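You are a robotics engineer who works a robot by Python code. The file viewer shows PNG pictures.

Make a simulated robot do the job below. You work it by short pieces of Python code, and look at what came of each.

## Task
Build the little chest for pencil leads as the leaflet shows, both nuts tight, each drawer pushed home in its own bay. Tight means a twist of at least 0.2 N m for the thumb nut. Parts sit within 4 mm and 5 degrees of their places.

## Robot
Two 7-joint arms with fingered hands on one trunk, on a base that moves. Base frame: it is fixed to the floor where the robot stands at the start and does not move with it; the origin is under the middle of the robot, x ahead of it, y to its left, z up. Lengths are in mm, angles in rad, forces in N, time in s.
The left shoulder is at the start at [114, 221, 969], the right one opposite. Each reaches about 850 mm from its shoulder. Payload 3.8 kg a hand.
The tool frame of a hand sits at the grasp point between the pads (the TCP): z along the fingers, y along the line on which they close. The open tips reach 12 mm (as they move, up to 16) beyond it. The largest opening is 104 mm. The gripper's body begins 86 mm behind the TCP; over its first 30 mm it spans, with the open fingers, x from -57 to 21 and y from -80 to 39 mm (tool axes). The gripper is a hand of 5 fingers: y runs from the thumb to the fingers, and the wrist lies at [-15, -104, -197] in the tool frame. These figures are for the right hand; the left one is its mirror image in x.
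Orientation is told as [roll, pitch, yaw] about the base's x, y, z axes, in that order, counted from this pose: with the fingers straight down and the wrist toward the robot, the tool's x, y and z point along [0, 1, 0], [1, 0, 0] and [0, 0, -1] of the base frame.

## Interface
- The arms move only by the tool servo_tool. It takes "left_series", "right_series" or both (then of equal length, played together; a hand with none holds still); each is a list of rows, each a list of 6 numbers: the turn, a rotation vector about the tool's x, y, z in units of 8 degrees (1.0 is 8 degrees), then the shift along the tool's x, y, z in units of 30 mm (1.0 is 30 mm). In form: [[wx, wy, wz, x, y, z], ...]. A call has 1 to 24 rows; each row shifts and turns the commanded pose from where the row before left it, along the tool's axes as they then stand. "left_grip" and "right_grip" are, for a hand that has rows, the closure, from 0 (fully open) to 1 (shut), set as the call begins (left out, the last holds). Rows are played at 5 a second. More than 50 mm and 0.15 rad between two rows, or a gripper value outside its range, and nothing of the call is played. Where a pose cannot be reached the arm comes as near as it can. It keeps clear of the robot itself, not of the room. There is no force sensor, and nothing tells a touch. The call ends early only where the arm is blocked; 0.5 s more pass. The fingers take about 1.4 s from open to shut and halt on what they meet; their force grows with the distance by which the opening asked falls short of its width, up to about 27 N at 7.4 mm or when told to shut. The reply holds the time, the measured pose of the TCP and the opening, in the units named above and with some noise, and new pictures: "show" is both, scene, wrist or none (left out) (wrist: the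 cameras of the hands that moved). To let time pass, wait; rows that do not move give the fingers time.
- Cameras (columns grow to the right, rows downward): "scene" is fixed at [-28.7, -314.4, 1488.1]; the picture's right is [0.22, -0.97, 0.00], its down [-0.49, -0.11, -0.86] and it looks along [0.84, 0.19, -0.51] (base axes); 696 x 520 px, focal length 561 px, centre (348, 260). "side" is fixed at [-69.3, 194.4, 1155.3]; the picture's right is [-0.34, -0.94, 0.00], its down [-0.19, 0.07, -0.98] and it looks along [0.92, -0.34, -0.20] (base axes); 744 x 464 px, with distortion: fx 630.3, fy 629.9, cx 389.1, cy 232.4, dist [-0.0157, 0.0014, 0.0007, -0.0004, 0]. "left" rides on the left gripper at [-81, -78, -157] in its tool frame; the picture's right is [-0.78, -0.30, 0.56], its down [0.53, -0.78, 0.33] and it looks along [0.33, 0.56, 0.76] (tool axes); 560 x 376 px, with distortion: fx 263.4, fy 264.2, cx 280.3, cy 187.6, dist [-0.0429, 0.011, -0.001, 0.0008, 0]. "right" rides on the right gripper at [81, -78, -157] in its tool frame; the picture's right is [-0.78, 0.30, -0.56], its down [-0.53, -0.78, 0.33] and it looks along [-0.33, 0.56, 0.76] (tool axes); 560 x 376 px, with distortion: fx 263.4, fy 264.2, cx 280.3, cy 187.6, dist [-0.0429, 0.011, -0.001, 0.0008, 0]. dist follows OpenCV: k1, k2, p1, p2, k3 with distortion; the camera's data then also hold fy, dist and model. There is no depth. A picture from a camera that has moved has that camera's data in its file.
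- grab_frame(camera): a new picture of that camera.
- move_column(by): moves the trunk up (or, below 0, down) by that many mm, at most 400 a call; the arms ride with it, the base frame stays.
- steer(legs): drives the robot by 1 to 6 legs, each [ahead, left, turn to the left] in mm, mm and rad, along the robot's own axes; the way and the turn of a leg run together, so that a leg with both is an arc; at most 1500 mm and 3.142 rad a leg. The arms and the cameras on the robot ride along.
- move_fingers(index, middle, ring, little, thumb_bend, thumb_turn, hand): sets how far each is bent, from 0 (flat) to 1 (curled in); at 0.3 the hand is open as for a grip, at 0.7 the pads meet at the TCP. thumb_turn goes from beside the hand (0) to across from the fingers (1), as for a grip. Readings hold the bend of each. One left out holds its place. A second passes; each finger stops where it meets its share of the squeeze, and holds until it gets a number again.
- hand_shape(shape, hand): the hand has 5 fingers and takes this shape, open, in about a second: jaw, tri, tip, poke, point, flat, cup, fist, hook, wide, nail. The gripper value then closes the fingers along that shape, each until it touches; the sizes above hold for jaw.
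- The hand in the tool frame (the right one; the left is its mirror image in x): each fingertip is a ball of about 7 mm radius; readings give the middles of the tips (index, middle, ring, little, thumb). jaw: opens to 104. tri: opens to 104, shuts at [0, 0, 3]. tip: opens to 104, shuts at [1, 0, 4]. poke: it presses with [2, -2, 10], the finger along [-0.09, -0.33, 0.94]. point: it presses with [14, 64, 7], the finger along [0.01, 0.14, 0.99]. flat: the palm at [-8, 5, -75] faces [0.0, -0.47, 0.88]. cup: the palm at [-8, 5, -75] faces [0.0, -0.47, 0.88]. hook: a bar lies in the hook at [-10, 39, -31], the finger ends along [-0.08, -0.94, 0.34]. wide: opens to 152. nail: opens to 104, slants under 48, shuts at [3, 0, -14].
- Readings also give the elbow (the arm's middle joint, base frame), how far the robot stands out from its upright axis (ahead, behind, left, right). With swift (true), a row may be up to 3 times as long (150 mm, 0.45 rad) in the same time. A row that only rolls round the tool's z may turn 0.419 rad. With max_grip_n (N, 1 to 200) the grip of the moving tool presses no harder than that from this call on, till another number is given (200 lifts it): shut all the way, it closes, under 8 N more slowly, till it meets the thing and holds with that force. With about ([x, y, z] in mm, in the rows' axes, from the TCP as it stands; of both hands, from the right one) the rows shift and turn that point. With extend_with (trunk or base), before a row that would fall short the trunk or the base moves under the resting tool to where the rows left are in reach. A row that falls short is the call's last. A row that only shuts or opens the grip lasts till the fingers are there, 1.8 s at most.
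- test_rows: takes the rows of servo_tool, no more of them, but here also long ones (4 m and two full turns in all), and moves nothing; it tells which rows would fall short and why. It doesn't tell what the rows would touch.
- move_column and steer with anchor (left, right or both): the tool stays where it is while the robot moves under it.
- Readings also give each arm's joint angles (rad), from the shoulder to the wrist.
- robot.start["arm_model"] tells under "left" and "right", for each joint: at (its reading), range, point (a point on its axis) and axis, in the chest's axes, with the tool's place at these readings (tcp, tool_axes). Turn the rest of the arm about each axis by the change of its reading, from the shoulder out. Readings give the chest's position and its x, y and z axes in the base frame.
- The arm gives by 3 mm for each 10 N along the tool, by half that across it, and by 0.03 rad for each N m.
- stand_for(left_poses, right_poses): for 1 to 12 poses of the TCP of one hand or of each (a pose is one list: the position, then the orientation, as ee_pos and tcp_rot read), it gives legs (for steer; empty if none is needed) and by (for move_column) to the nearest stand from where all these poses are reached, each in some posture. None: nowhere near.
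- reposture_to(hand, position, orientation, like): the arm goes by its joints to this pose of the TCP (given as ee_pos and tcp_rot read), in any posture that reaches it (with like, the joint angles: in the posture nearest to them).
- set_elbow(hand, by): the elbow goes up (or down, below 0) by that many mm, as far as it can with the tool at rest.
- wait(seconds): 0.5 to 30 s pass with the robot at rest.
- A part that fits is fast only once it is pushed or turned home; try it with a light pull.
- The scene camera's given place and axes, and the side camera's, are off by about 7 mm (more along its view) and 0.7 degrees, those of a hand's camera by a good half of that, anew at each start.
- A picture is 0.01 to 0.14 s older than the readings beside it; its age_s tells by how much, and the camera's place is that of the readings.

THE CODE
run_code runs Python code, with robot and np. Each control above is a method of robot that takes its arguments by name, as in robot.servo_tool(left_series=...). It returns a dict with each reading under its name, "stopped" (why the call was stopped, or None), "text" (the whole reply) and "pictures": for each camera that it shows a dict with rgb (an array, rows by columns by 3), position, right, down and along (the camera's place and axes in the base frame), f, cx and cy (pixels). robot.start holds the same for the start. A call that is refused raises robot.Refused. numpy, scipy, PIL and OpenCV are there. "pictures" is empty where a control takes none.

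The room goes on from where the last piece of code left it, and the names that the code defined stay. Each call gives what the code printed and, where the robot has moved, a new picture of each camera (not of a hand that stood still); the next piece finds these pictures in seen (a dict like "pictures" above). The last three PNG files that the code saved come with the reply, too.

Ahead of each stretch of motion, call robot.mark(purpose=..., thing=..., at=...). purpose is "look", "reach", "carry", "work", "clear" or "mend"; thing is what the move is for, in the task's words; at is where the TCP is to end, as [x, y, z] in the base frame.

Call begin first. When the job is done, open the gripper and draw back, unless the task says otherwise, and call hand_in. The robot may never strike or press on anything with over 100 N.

Request:
begin()

```text
The code runs in /workdir/runs/start0.
t: 0.0
left_ee_pos: [564.0, 203.4, 1173.1]
left_tcp_rot: [-0.001, 0.001, 0.0]
left_gripper_width: 103.7
left_shape: jaw
left_bend: [0.3, 0.3, 0.3, 0.3, 0.3, 0.97]
left_fingertips: [[-6.2, 57.8, 2.2], [11.0, 58.6, 4.6], [28.2, 60.7, 0.3], [42.9, 56.9, -19.8], [-0.1, -59.2, 2.3]]
left_joint angles: [2.454, 0.6, -0.995, 1.3, 1.306, -2.011, 0.606]
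left_elbow: [327.4, 366.6, 1108.7]
right_ee_pos: [471.7, -281.3, 1186.4]
right_tcp_rot: [-0.001, -0.002, -0.001]
right_gripper_width: 103.7
right_shape: jaw
right_bend: [0.3, 0.3, 0.3, 0.3, 0.3, 0.97]
right_fingertips: [[6.0, 58.5, 2.5], [-10.7, 58.9, 4.3], [-28.2, 59.3, -0.1], [-43.2, 57.0, -19.2], [0.4, -59.0, 1.8]]
right_joint angles: [2.738, 0.941, -1.251, 1.515, -1.503, 2.011, -2.538]
right_elbow: [242.3, -441.8, 1115.2]
trunk travel left (down, up): [-75.0, 381.0]
robot x, y, heading: [1.8, -2.7, 0.003]
stands out: [641.0, 316.0, 444.0, 513.0]
chest position: [76.3, -0.6, 984.3]
chest axes: [[0.9295, 0.0, -0.3689], [0.0, 1.0, 0.0], [0.3689, 0.0, 0.9295]]
at 0 s; pictures: scene, right, left, side
```

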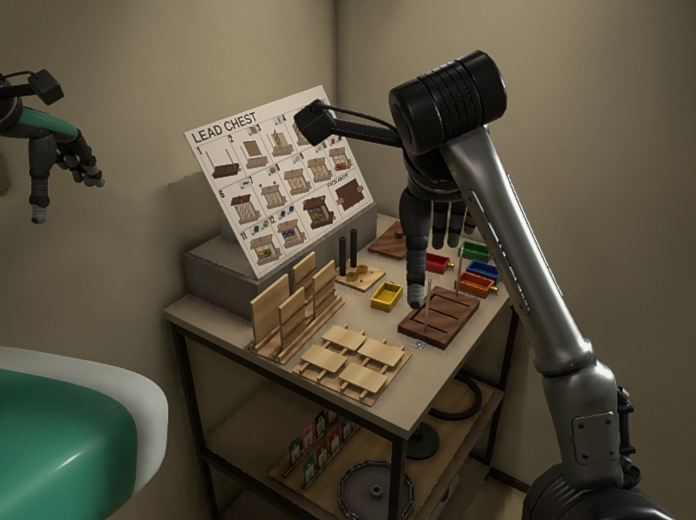

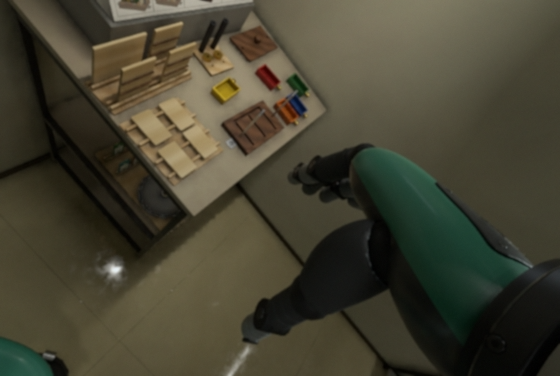

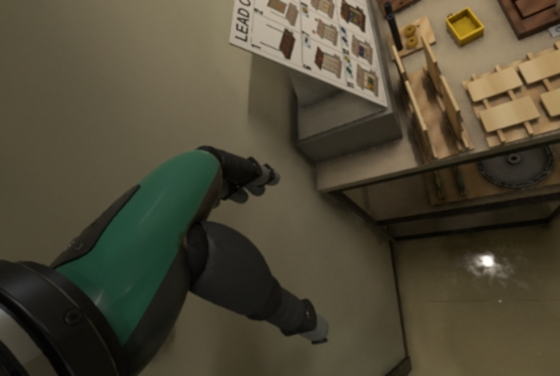

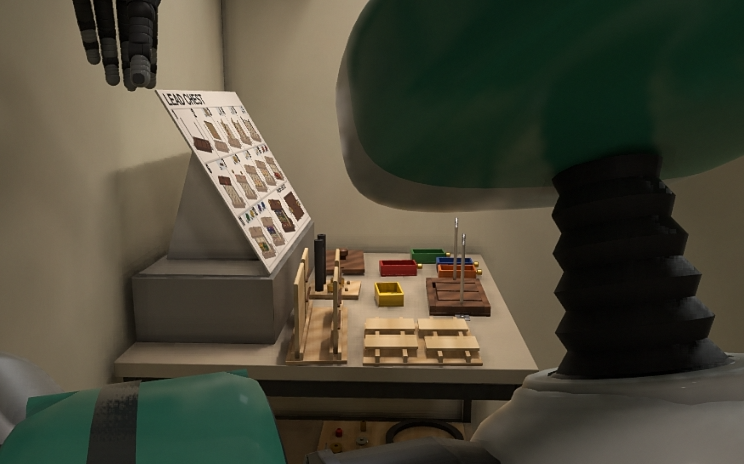

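```python
import numpy as np, cv2
from PIL import Image
S=robot.start
print(S.keys())
for k,v in S['pictures'].items():
    print(k,{a:(b if a!='rgb' else b.shape) for a,b in v.items()})
print(S['arm_model'])
def crop(img,box,s,name,interp=cv2.INTER_CUBIC):
    x0,y0,x1,y1=box
    c=cv2.resize(img[y0:y1,x0:x1],None,fx=s,fy=s,interpolation=interp)
    Image.fromarray(c).save(name)
crop(S['pictures']['scene']['rgb'],(175,75,395,290),5,'a.png')
crop(S['pictures']['scene']['rgb'],(230,210,520,420),4,'b.png')
crop(S['pictures']['side']['rgb'],(270,200,510,380),5,'c.png')
```

```text
dict_keys(['stopped', 'text', 't', 'left_ee_pos', 'left_tcp_rot', 'left_gripper_width', 'left_shape', 'left_bend', 'left_fingertips', 'left_joint angles', 'left_elbow', 'right_ee_pos', 'right_tcp_rot', 'right_gripper_width', 'right_shape', 'right_bend', 'right_fingertips', 'right_joint angles', 'right_elbow', 'trunk travel left (down, up)', 'robot x, y, heading', 'stands out', 'chest position', 'chest axes', 'pictures', 'arm_model'])
scene {'position': array([ -28.7, -314.4, 1488.1]), 'right': array([ 0.2243, -0.9745,  0.    ]), 'down': array([-0.4949, -0.1139, -0.8615]), 'along': array([ 0.8395,  0.1932, -0.5078]), 'f': 561.2, 'cx': 348.0, 'cy': 260.0, 'age_s': 0.027, 'rgb': (520, 696, 3)}
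right {'position': array([ 394.8, -200.5, 1343.5]), 'right': array([ 0.2961, -0.776 ,  0.557 ]), 'down': array([-0.7776, -0.5345, -0.3313]), 'along': array([ 0.5547, -0.335 , -0.7616]), 'f': 263.4, 'cx': 280.3, 'cy': 187.6, 'fy': 264.2, 'dist': array([-0.0429,  0.011 , -0.001 ,  0.0008,  0.    ]), 'model': 'radial', 'age_s': 0.024, 'rgb': (376, 560, 3)}
left {'position': array([ 487.1,  121. , 1328.7]), 'right': array([-0.2973, -0.7749, -0.5578]), 'down': array([-0.7771,  0.5358, -0.3303]), 'along': array([ 0.5548,  0.3353, -0.7615]), 'f': 263.4, 'cx': 280.3, 'cy': 187.6, 'fy': 264.2, 'dist': array([-0.0429,  0.011 , -0.001 ,  0.0008,  0.    ]), 'model': 'radial', 'age_s': 0.027, 'rgb': (376, 560, 3)}
side {'position': array([ -69.3,  194.4, 1155.3]), 'right': array([-0.3422, -0.9396,  0.    ]), 'down': array([-0.1912,  0.0696, -0.9791]), 'along': array([ 0.92  , -0.335 , -0.2035]), 'f': 630.3, 'cx': 389.1, 'cy': 232.4, 'fy': 629.9, 'dist': array([-0.0157,  0.0014,  0.0007, -0.0004,  0.    ]), 'model': 'radial', 'age_s': 0.048, 'rgb': (464, 744, 3)}
{'left': {'at': [2.45358, 0.60057, -0.99431, 1.30027, 1.30463, -2.0101, 0.60615], 'range': [[-1.15192, 2.96706], [-0.40143, 2.56563], [-2.56563, 2.56563], [0.03491, 2.51327], [-2.86234, 2.86234], [-2.00713, 2.00713], [-3.00197, 3.00197]], 'point': [[39.6, 152.1, 0.1], [39.6, 221.1, 0.1], [85.4, 270.6, 56.0], [188.9, 365.7, 207.4], [207.3, 333.1, 309.8], [212.6, 218.1, 500.8], [259.6, 218.2, 472.2]], 'axis': [[0.0, -1.0, 0.0], [-0.7727, 0.0, 0.6347], [-0.5237, -0.5651, -0.6375], [0.8433, -0.4497, -0.2942], [-0.0239, 0.5156, -0.8565], [-0.2962, -0.8219, -0.4865], [-0.854, -0.0002, 0.5202]], 'slides': [False, False, False, False, False, False, False], 'tcp': [382.5, 203.2, 356.1], 'tool_axes': [[-0.0002, 1.0, -0.0001], [0.9294,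 0.0002, 0.369], [0.369, 0.0, -0.9294]]}, 'right': {'at': [2.73895, 0.94108, -1.25192, 1.51582, -1.50308, 2.00992, -2.53788], 'range': [[-1.15192, 2.96706], [-0.40143, 2.56563], [-2.56563, 2.56563], [0.03491, 2.51327], [-2.86234, 2.86234], [-2.00713, 2.00713], [-3.00197, 3.00197]], 'point': [[39.6, -152.1, 0.1], [39.6, -221.1, 0.2], [59.8, -291.9, 47.6], [107.3, -440.5, 182.9], [116.6, -411.4, 287.6], [122.2, -296.7, 478.8], [169.1, -296.8, 450.2]], 'axis': [[0.0, -1.0, 0.0], [0.9202, 0.0, -0.3916], [0.2306, -0.8082, 0.5419], [-0.973, -0.1846, 0.1387], [0.0247, 0.514, 0.8574], [-0.2949, 0.8233, -0.485], [0.854, -0.0005, -0.5202]], 'slides': [False, False, False, False, False, False, False], 'tcp': [292.0, -281.8, 334.0], 'tool_axes': [[0.0005, 1.0, -0.0002], [0.9294, -0.0003, 0.369], [0.369, -0.0004, -0.9294]]}}
at 0 s; pictures: a.png, b.png, c.png
```

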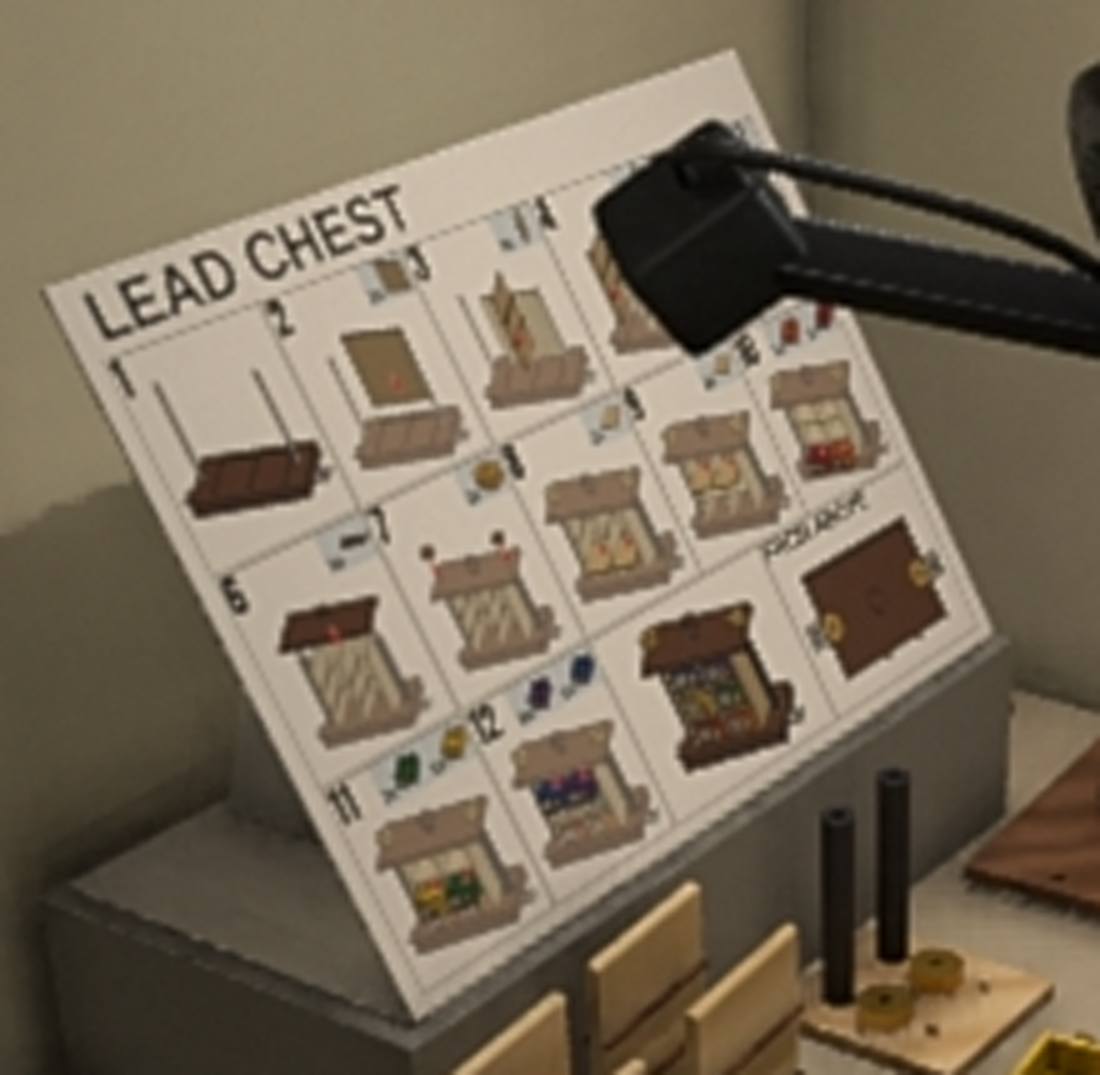

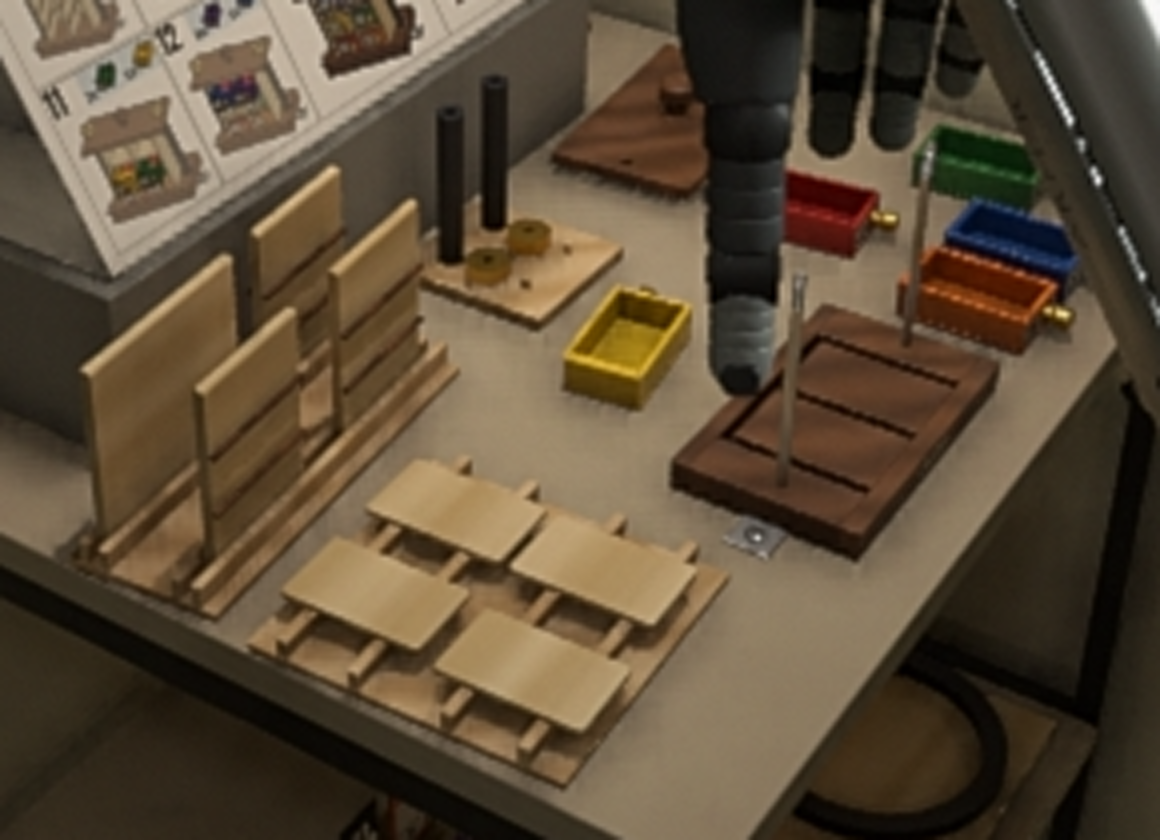

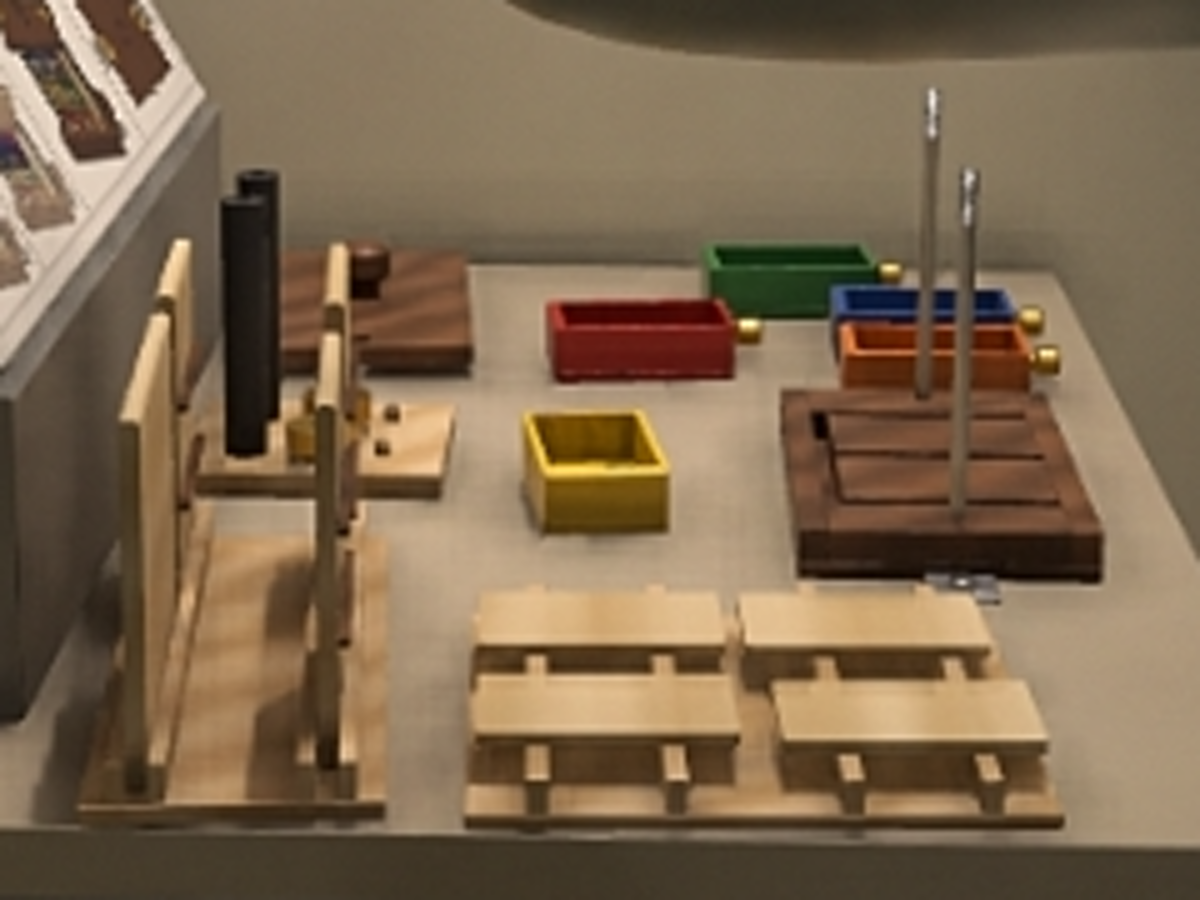

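```python
def avg(cam,n=8):
    fs=[robot.grab_frame(camera=cam) for _ in range(n)]
    ps=[f['pictures'][cam] for f in fs]
    p=dict(ps[-1]); p['rgb']=np.clip(np.mean([q['rgb'].astype(float) for q in ps],0)+.5,0,255).astype(np.uint8)
    return p
r=robot.grab_frame(camera='scene'); print(r.keys(), r['text'])
P0={c:avg(c) for c in ['scene','side','left','right']}
crop(P0['right']['rgb'],(70,0,340,220),4,'a.png')
crop(P0['left']['rgb'],(220,0,560,200),3.5,'b.png')
crop(P0['side']['rgb'],(140,80,330,290),5,'c.png')
```

```text
dict_keys(['stopped', 'text', 'taken', 'pictures']) taken
at 0 s; pictures: a.png, b.png, c.png
```

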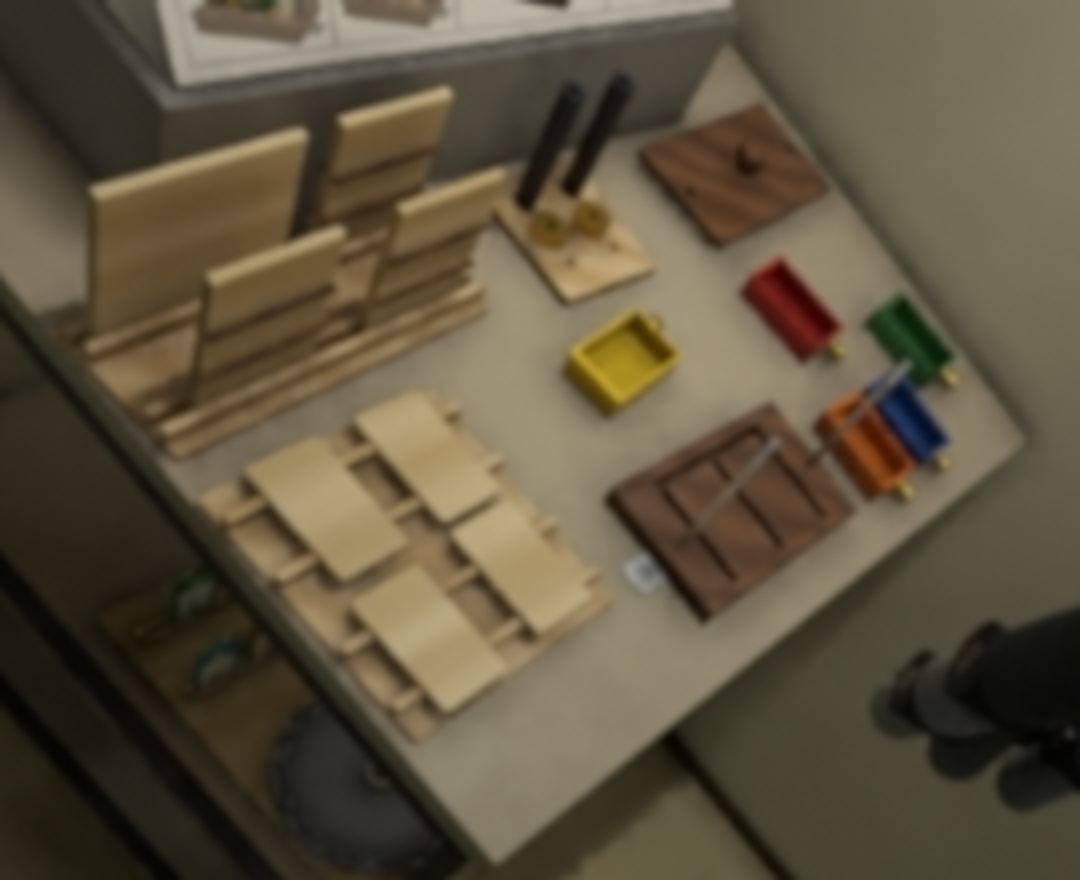

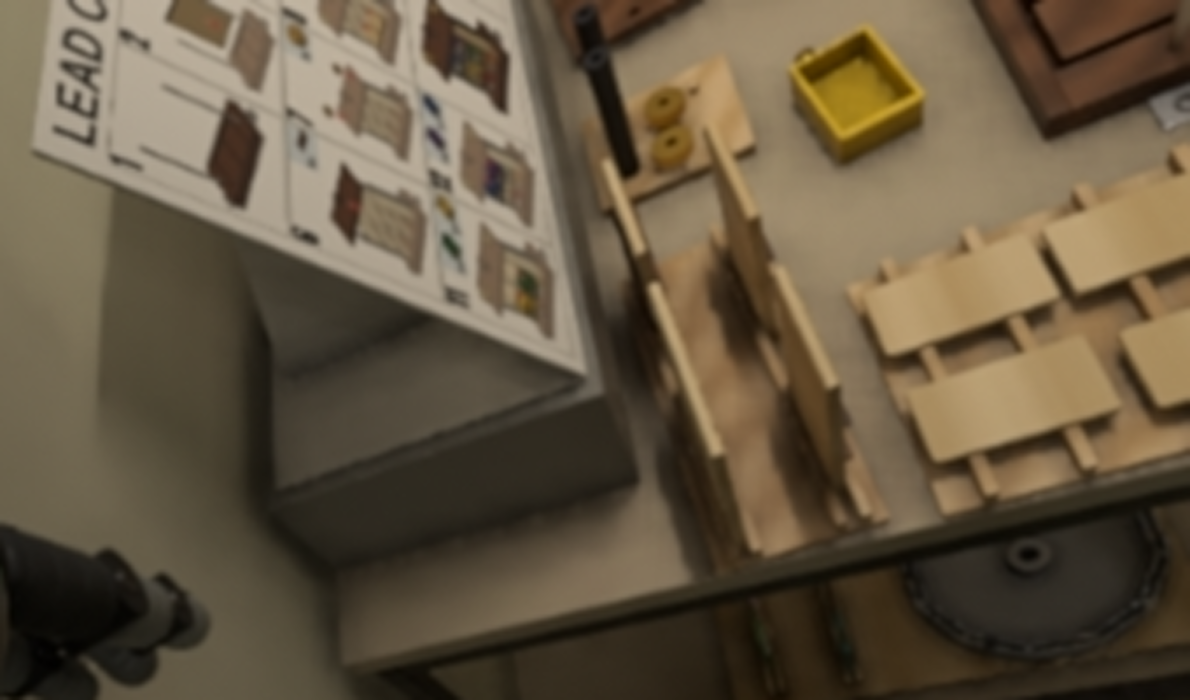

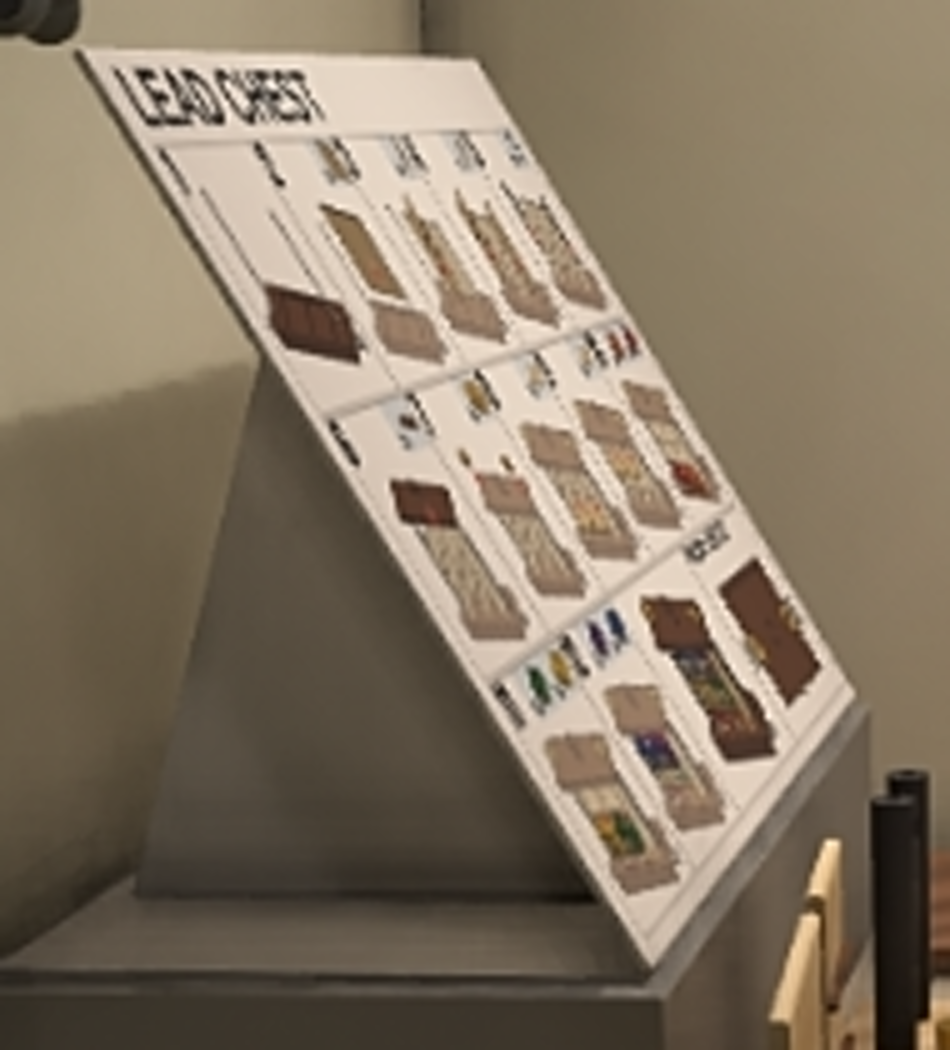

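```python
def K_of(p):
    return np.array([[p['f'],0,p['cx']],[0,p.get('fy',p['f']),p['cy']],[0,0,1.]]), np.array(p.get('dist',np.zeros(5)),float)
def Rof(p):
    R=np.array([p['right'],p['down'],p['along']],float)
    u,_,vt=np.linalg.svd(R); return u@vt
def ray(p,uv):
    K,d=K_of(p)
    n=cv2.undistortPoints(np.array([[uv]],float),K,d)[0,0]
    v=Rof(p).T@np.array([n[0],n[1],1.]); return np.array(p['position'],float), v/np.linalg.norm(v)
def proj(p,X):
    K,d=K_of(p); X=np.atleast_2d(np.array(X,float))
    Xc=(X-p['position'])@Rof(p).T
    return cv2.projectPoints(Xc,np.zeros(3),np.zeros(3),K,d)[0][:,0]
def onz(p,uv,z):
    o,v=ray(p,uv); return o+v*(z-o[2])/v[2]
def tri(obs):
    A=np.zeros((3,3));b=np.zeros(3);rs=[]
    for p,uv in obs:
        o,v=ray(p,uv);M=np.eye(3)-np.outer(v,v);A+=M;b+=M@o;rs.append((o,M))
    X=np.linalg.solve(A,b)
    return X,[round(float(np.linalg.norm(M@(X-o))),1) for o,M in rs]
np.set_printoptions(precision=2,suppress=True,linewidth=160)
sc,sd,lf,rt=[P0[c] for c in ['scene','side','left','right']]
print('front-left corner',tri([(sc,(408,432)),(rt,(194,215)),(sd,(538,369))]))
print('back-left corner',tri([(sc,(163,310)),(lf,(317,191)),(sd,(114,362))]))
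print('front-right',tri([(rt,(326,109)),(sd,(481,254))]))
print('leaflet BL',tri([(sc,(258.5,279)),(lf,(387,107)),(sd,(270,274))]))
print('leaflet TL',tri([(sc,(184,132)),(lf,(230,43)),(sd,(156,90))]))
print('leaflet TR',tri([(sc,(322,85)),(sd,(235,92))]))
print('leaflet BR',tri([(sc,(374,201)),(sd,(311,219))]))
print('rod1 top',tri([(sc,(430,278.5)),(sd,(464,234))]))
print('rod2 top',tri([(sc,(462,245)),(sd,(456.5,217.5))]))
src=np.float32([[184,132],[322,85],[374.5,201.5],[258.5,279]])
dst=np.float32([[0,0],[1400,0],[1400,1000],[0,1000]])
H=cv2.getPerspectiveTransform(src,dst)
Image.fromarray(cv2.warpPerspective(sc['rgb'],H,(1400,1000),flags=cv2.INTER_CUBIC)).save('a.png')
crop(sc['rgb'],(180,330,540,520),3.5,'b.png')
crop(sd['rgb'],(250,380,560,464),4,'c.png')
```

```text
front-left corner (array([ 604.43, -268.92,  802.34]), [2.7, 6.5, 4.3])
back-left corner (array([797.73, 266.72, 814.26]), [3.7, 3.9, 3.9])
front-right (array([1189.82, -492.81,  808.59]), [2.2, 2.2])
leaflet BL (array([805.05,  53.8 , 914.73]), [4.2, 3.8, 3.2])
leaflet TL (array([ 854.32,  189.39, 1170.83]), [6.9, 7.5, 3.0])
leaflet TR (array([1254.48,   42.49, 1175.28]), [0.9, 0.9])
leaflet BR (array([1207.63,  -95.62,  915.02]), [1.2, 1.2])
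rod1 top (array([ 840.16, -267.06,  942.91]), [0.9, 0.9])
rod2 top (array([ 973.18, -317.39,  945.36]), [2.1, 2.1])
at 0 s; pictures: a.png, b.png, c.png
```

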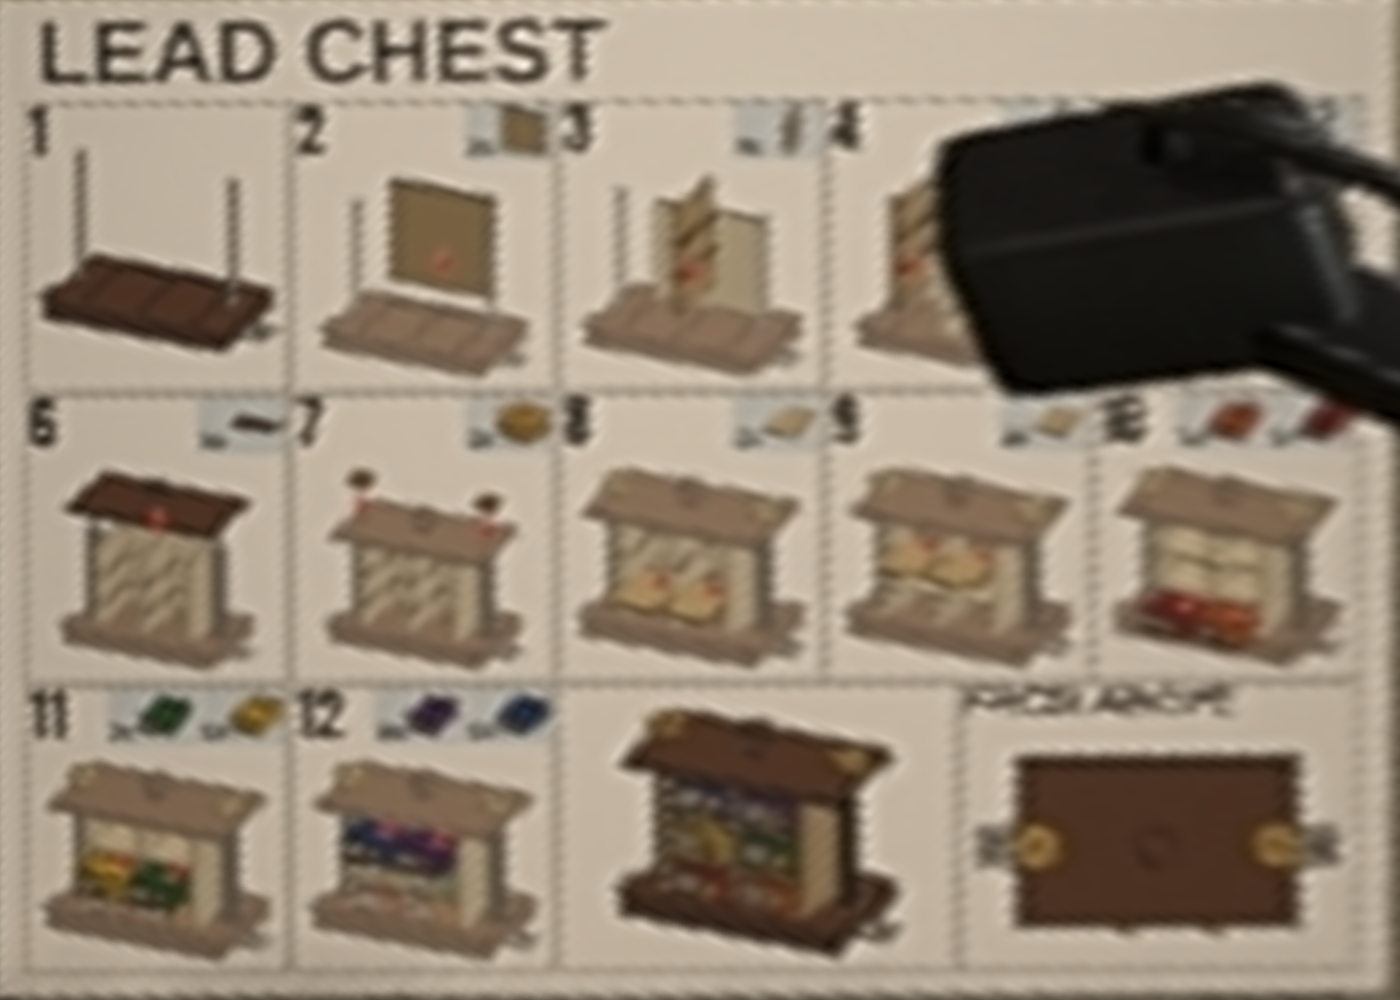

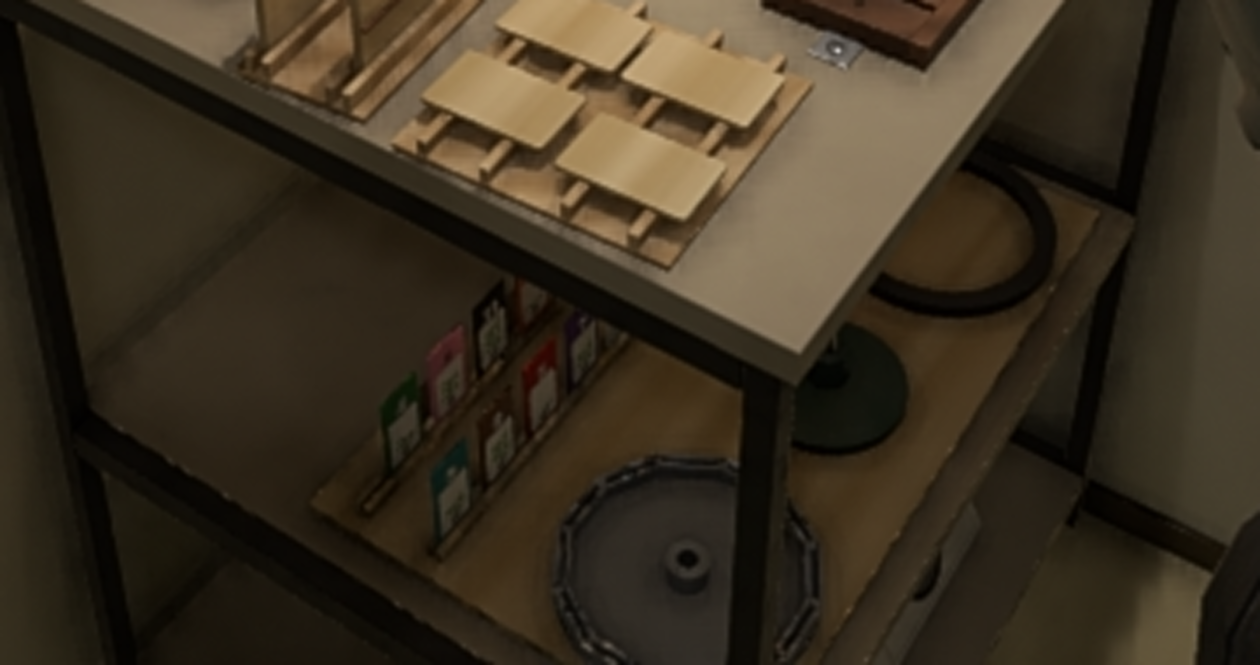

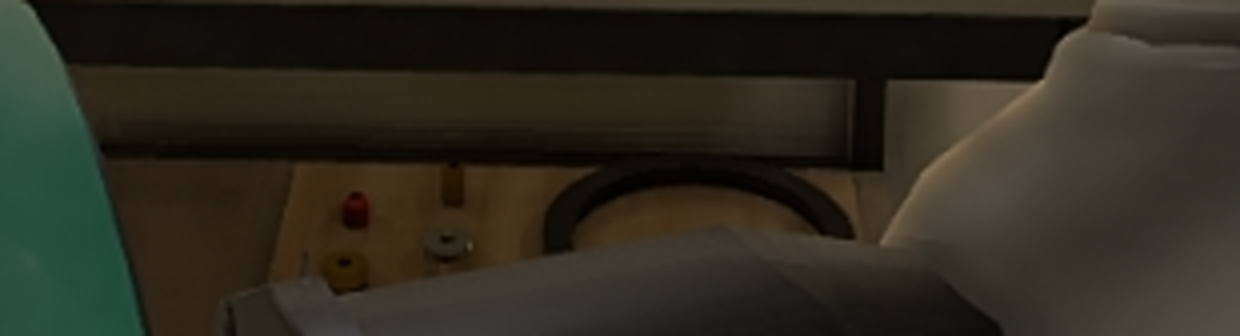

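```python
th=np.radians(-20.5); U=np.array([np.cos(th),np.sin(th),0]);V=np.array([-np.sin(th),np.cos(th),0]);O=np.array([604,-269,0.])
def T(X): X=np.array(X)-O; return np.array([X@U,X@V,X[...,2]])
for uv in [(240,186),(300,261),(385,372)]: print('wall floor R',T(onz(rt,uv,0)))
for uv in [(0,176),(48,158)]: print('wall floor back',T(onz(rt,uv,0)))
for uv in [(397,250),(408,360)]: print('wall floor left cam',T(onz(lf,uv,0)))
for uv in [(490,472),(528,491)]: print('wall floor sc',T(onz(sc,uv,0)))
print('robot',T([0,0,0]), 'cams',T(sc['position']),T(sd['position']))
def b(x,y): return (230+x/4-.375,210+y/4-.375)
def c(x,y): return (270+x/5-.4,200+y/5-.4)
def a(x,y): return (70+x/4-.375,y/4-.375)
pts={'base FL':(b(856,532),c(1101,531),a(708,606)),'base BL':(b(672,462),c(798,531),a(610,496)),'base FR':(b(998,362),c(1044,394),a(856,506)),'base BR':(b(824,307),c(782,391),a(772,404)),
'back TL':(b(86,368),c(130,424),a(93,192)),'back TR':(b(228,258),c(158,314),a(304,130)),
'p1 TL':(b(199,390),c(326,404),a(210,278)),'p1 TR':(b(292,310),c(331,335),a(341,229)),
'p2 TL':(b(334,271),c(336,301),a(401,207)),'p2 TR':(b(412,202),c(340,245),a(501,169)),
'p3 TL':(b(255,234),c(168,294),a(340,119)),'p3 TR':(b(334,169),c(183,241),a(449,88)),
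'sl1':(b(449,110),c(243,200),a(572,89)),'sl2':(b(494,79),c(259,174),a(623,79)),
'yel':(b(638,380),c(668,475),a(680,354))}
for k,(p1,p2,p3) in pts.items():
    X,e=tri([(sc,p1),(sd,p2)]); X2,e2=tri([(sc,p1),(sd,p2),(rt,p3)]);print(k,T(X),e,T(X2),e2)
crop(rt['rgb'],(0,0,560,376),2.4,'a.png')
Image.fromarray(np.clip((cv2.resize(sc['rgb'],None,fx=2,fy=2)/255.)**.6*255,0,255).astype(np.uint8)).save('b.png')
```

```text
wall floor R [664.23 -39.91   0.  ]
wall floor R [ 651.95 -640.8     0.  ]
wall floor R [  602.52 -1621.75     0.  ]
wall floor back [-167.6  586.6    0. ]
wall floor back [ -1.99 575.99   0.  ]
wall floor left cam [-26.13 558.34   0.  ]
wall floor left cam [-472.5   588.05    0.  ]
wall floor sc [670.12  18.29  -0.  ]
wall floor sc [ 667.63 -105.09    0.  ]
robot [-659.96   40.44    0.  ] cams [-576.73 -264.1  1488.1 ] [-792.95  198.26 1155.3 ]
base FL [207.48  40.25 823.88] [0.9, 0.9] [204.42  38.39 824.86] [2.4, 1.8, 3.5]
base BL [210.56 140.04 821.91] [0.0, 0.0] [202.91 134.25 823.74] [4.6, 6.2, 9.9]
base FR [374.63  37.81 823.89] [1.5, 1.5] [371.68  35.51 824.64] [3.3, 2.0, 4.3]
base BR [373.92 137.47 823.93] [0.1, 0.1] [369.9  133.03 824.39] [3.6, 4.6, 8.0]
back TL [ 12.18 330.26 918.22] [1.4, 1.4] [ 10.72 326.69 916.84] [4.8, 2.6, 7.1]
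back TR [119.63 337.28 919.21] [0.4, 0.4] [119.49 334.37 917.46] [2.9, 3.8, 6.7]
p1 TL [ 27.38 278.85 918.59] [0.3, 0.3] [ 27.09 275.57 917.08] [3.7, 3.4, 7.0]
p1 TR [100.93 284.16 918.28] [0.2, 0.2] [ 99.73 280.84 917.08] [3.4, 3.4, 6.7]
p2 TL [136.4  286.07 919.85] [0.5, 0.5] [136.03 282.93 918.38] [3.8, 3.0, 6.7]
p2 TR [208.63 291.29 920.44] [0.6, 0.6] [207.37 288.18 919.25] [3.7, 2.8, 6.3]
p3 TL [141.83 337.87 920.4 ] [0.3, 0.3] [140.86 334.88 918.96] [3.4, 3.0, 6.4]
p3 TR [213.86 343.36 920.47] [0.6, 0.6] [214.5  340.82 918.62] [3.8, 2.6, 6.3]
sl1 [307.45 335.36 914.33] [1.4, 1.4] [304.44 331.61 913.12] [4.9, 2.7, 7.2]
sl2 [350.74 334.54 914.69] [1.4, 1.4] [348.51 331.09 913.36] [4.7, 2.5, 6.9]
yel [252.56 183.23 828.64] [0.7, 0.7] [297.2  187.66 818.02] [22.8, 6.6, 23.5]
at 0 s; pictures: a.png, b.png
```

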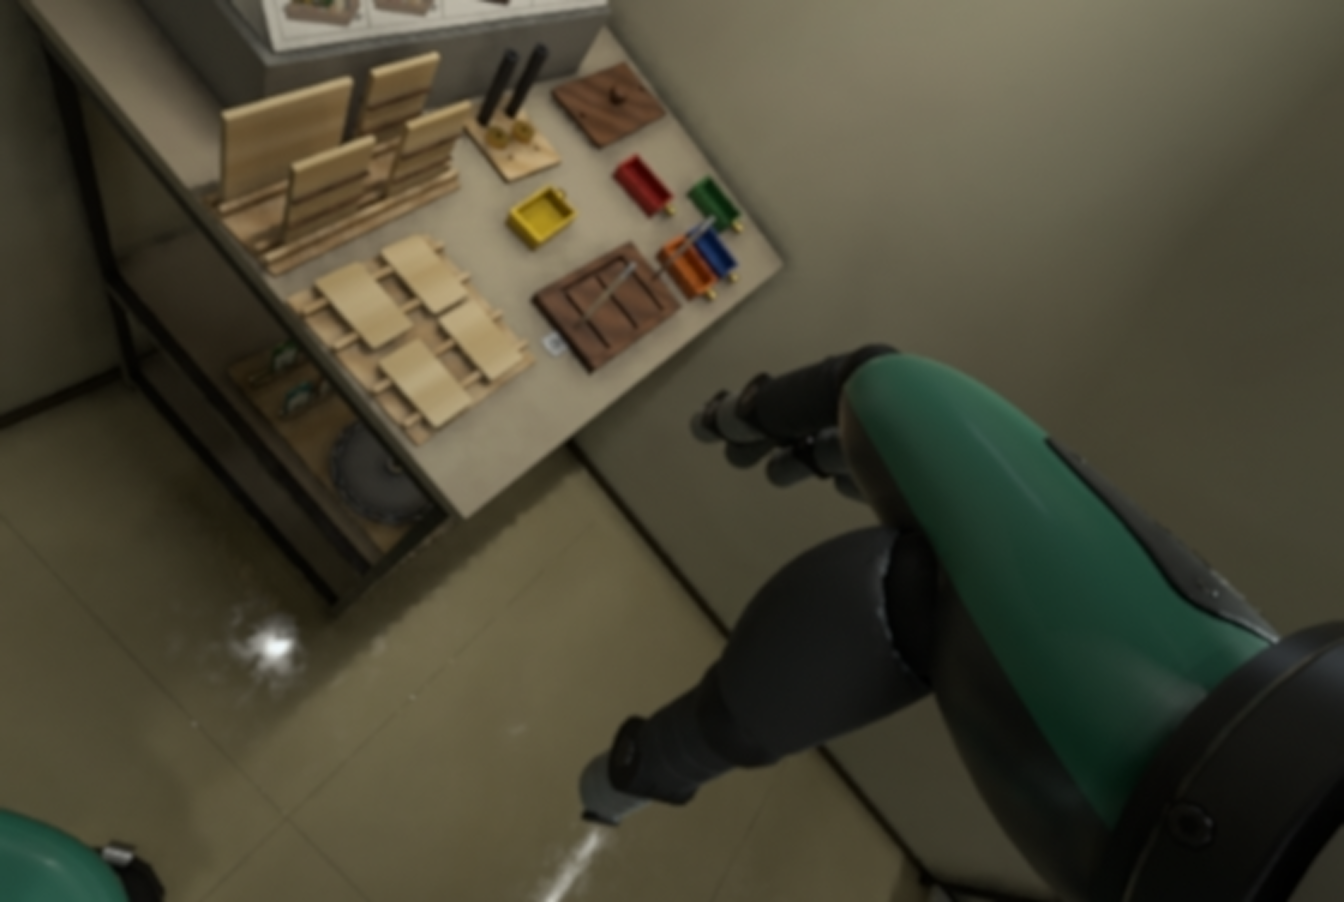

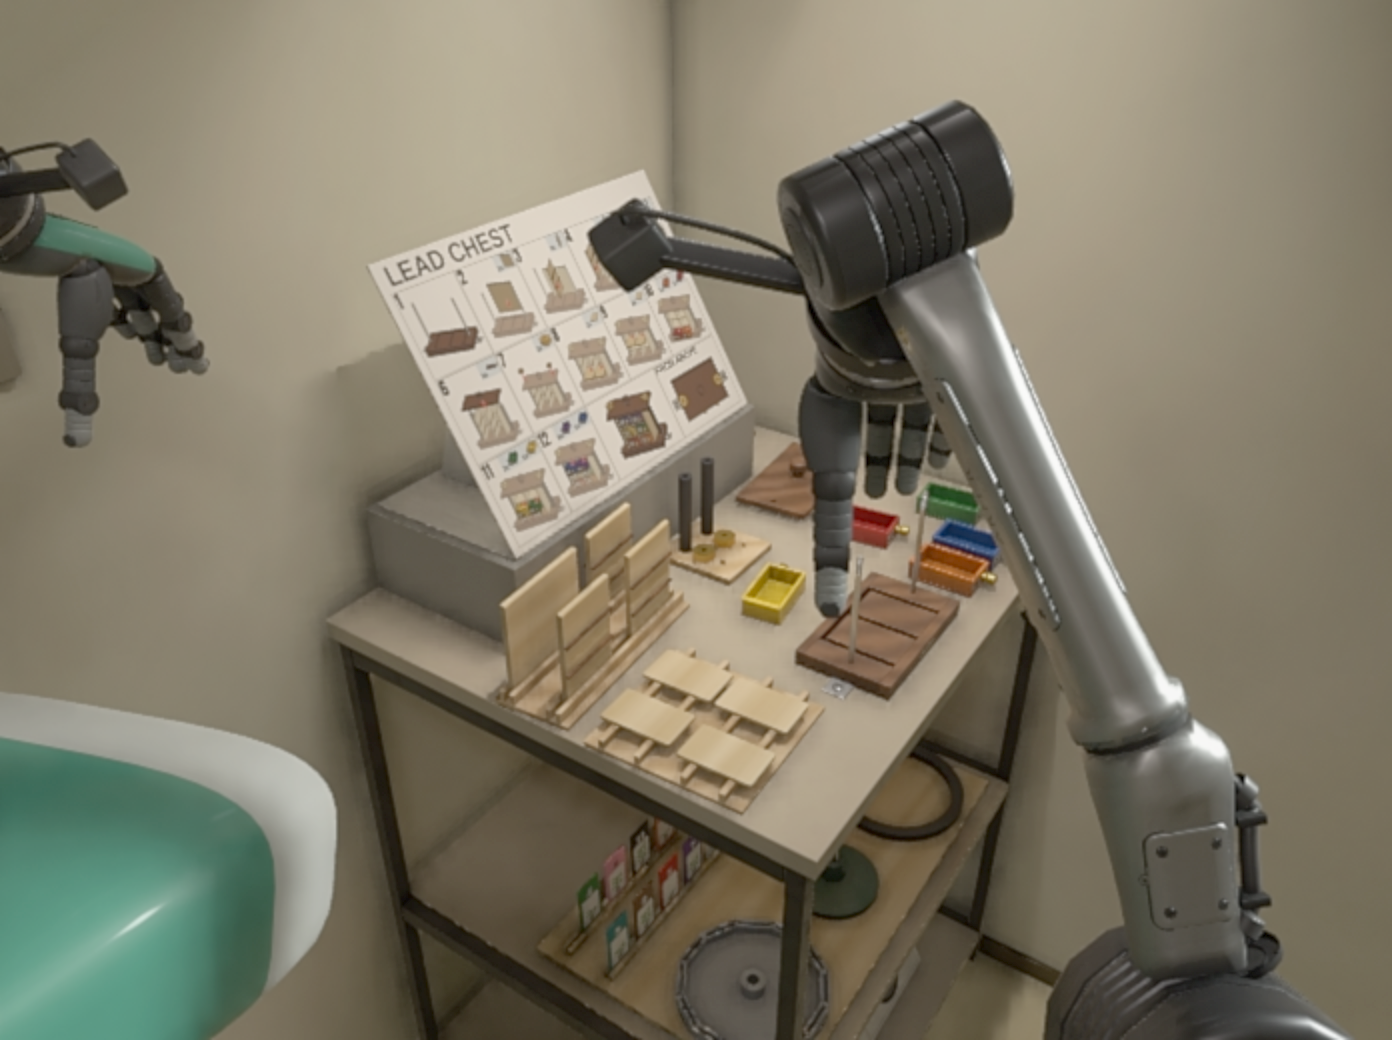

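```python
from scipy.spatial.transform import Rotation as Rot
from scipy.optimize import least_squares
AM=S['arm_model']
R0=np.array([[0,1,0],[1,0,0],[0,0,-1.]]).T
def rpy2R(r): return Rot.from_euler('xyz',r).as_matrix()@R0
def R2rpy(R): return Rot.from_matrix(R@R0.T).as_euler('xyz')
def rv(a): return cv2.Rodrigues(np.array(a,float))[0]
def lg(R): return Rot.from_matrix(R).as_rotvec()
def orth(R):
    u,_,vt=np.linalg.svd(R); return u@vt
for h in AM:
    m=AM[h]; m['P']=np.array(m['point']); m['A']=np.array(m['axis']); m['A']/=np.linalg.norm(m['A'],axis=1)[:,None]
    m['Rt']=orth(np.array(m['tool_axes']).T); m['lo'],m['hi']=np.array(m['range']).T
def fk(h,q,full=False):
    m=AM[h];R=np.eye(3);t=np.zeros(3);ps=[];ax=[]
    for i in range(7):
        p=m['P'][i];ps.append(R@p+t);ax.append(R@m['A'][i])
        Ri=rv(m['A'][i]*(q[i]-m['at'][i])); t=t+R@(p-Ri@p); R=R@Ri
    P=R@np.array(m['tcp'])+t
    return (P,R@m['Rt'],np.array(ps),np.array(ax)) if full else (P,R@m['Rt'])
def ik(h,P,R,q0,it=60,marg=0.0):
    m=AM[h];q=np.array(q0,float)
    for _ in range(it):
        p,r,ps,ax=fk(h,q,True)
        e=np.r_[(P-p)/300,cv2.Rodrigues(R@r.T)[0].ravel()]
        if np.linalg.norm(e)<1e-4: break
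        J=np.r_[np.cross(ax,p-ps).T/300,ax.T]
        dq=J.T@np.linalg.solve(J@J.T+1e-3*np.eye(6),e)
        dq*=min(1,.4/np.abs(dq).max())
        q=np.clip(q+dq,m['lo']+marg,m['hi']-marg)
    return q,np.linalg.norm(e)
def chest(r): return np.array(r['chest position']),orth(np.array(r['chest axes']).T)
cp,cR=chest(S)
for h in ['left','right']:
    p,R=fk(h,S[h+'_joint angles']); print(cp+cR@p,S[h+'_ee_pos'],R2rpy(cR@R))
RT=np.array([U,V,[0,0,1]]).T
def toolR(psi,tilt=0):
    # table frame: tool y at angle psi from +u, z down, then turned about tool y by tilt (deg; + : z leans toward tool +x)
    a=np.radians(psi); y=np.array([np.cos(a),np.sin(a),0]); z=np.array([0,0,-1.]); x=np.cross(y,z)
    return np.array([x,y,z]).T@rv([0,np.radians(tilt),0])
def bp(p,psi,tilt=0): return list(map(float,np.r_[O+RT@np.array(p,float),R2rpy(RT@toolR(psi,tilt))]))
print(toolR(0,30))
L=[bp((65,333,905),90),bp((65,333,1060),90),bp((291,122,1060),90),bp((291,122,915),90),bp((172,340,905),90),bp((291,70,915),0)]
Rr=[bp((307,335,900),90),bp((530,310,835),70),bp((291,89,1000),70),bp((220,89,1050),90),bp((291,30,850),0,30),bp((590,100,820),0,20),bp((45,160,825),0,20)]
for kw in [dict(left_poses=L),dict(right_poses=Rr),dict(left_poses=L,right_poses=Rr)]:
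    try: print(robot.stand_for(**kw))
    except Exception as e: print(e)
```

```text
[ 562.91  202.31 1174.03] [564.0, 203.4, 1173.1] [ 0.  0. -0.]
[ 470.88 -282.58 1186.91] [471.7, -281.3, 1186.4] [ 0.  0. -0.]
[[ 0.    1.    0.  ]
 [ 0.87  0.    0.5 ]
 [ 0.5   0.   -0.87]]
{'stopped': None, 'text': 'legs: [[300.0, -300.0, 0.0], [0.0, 0.0, -0.524]]\nby: 0.0', 'legs': [[300.0, -300.0, 0.0], [0.0, 0.0, -0.524]], 'by': 0.0, 'pictures': {}}
{'stopped': None, 'text': 'legs: [[600.0, -600.0, 0.0], [0.0, 0.0, 1.047]]\nby: 100.0', 'legs': [[600.0, -600.0, 0.0], [0.0, 0.0, 1.047]], 'by': 100.0, 'pictures': {}}
{'stopped': None, 'text': 'legs: [[600.0, -600.0, 0.0], [0.0, 0.0, 1.047]]\nby: 100.0', 'legs': [[600.0, -600.0, 0.0], [0.0, 0.0, 1.047]], 'by': 100.0, 'pictures': {}}
at 0 s; pictures: scene, side
```

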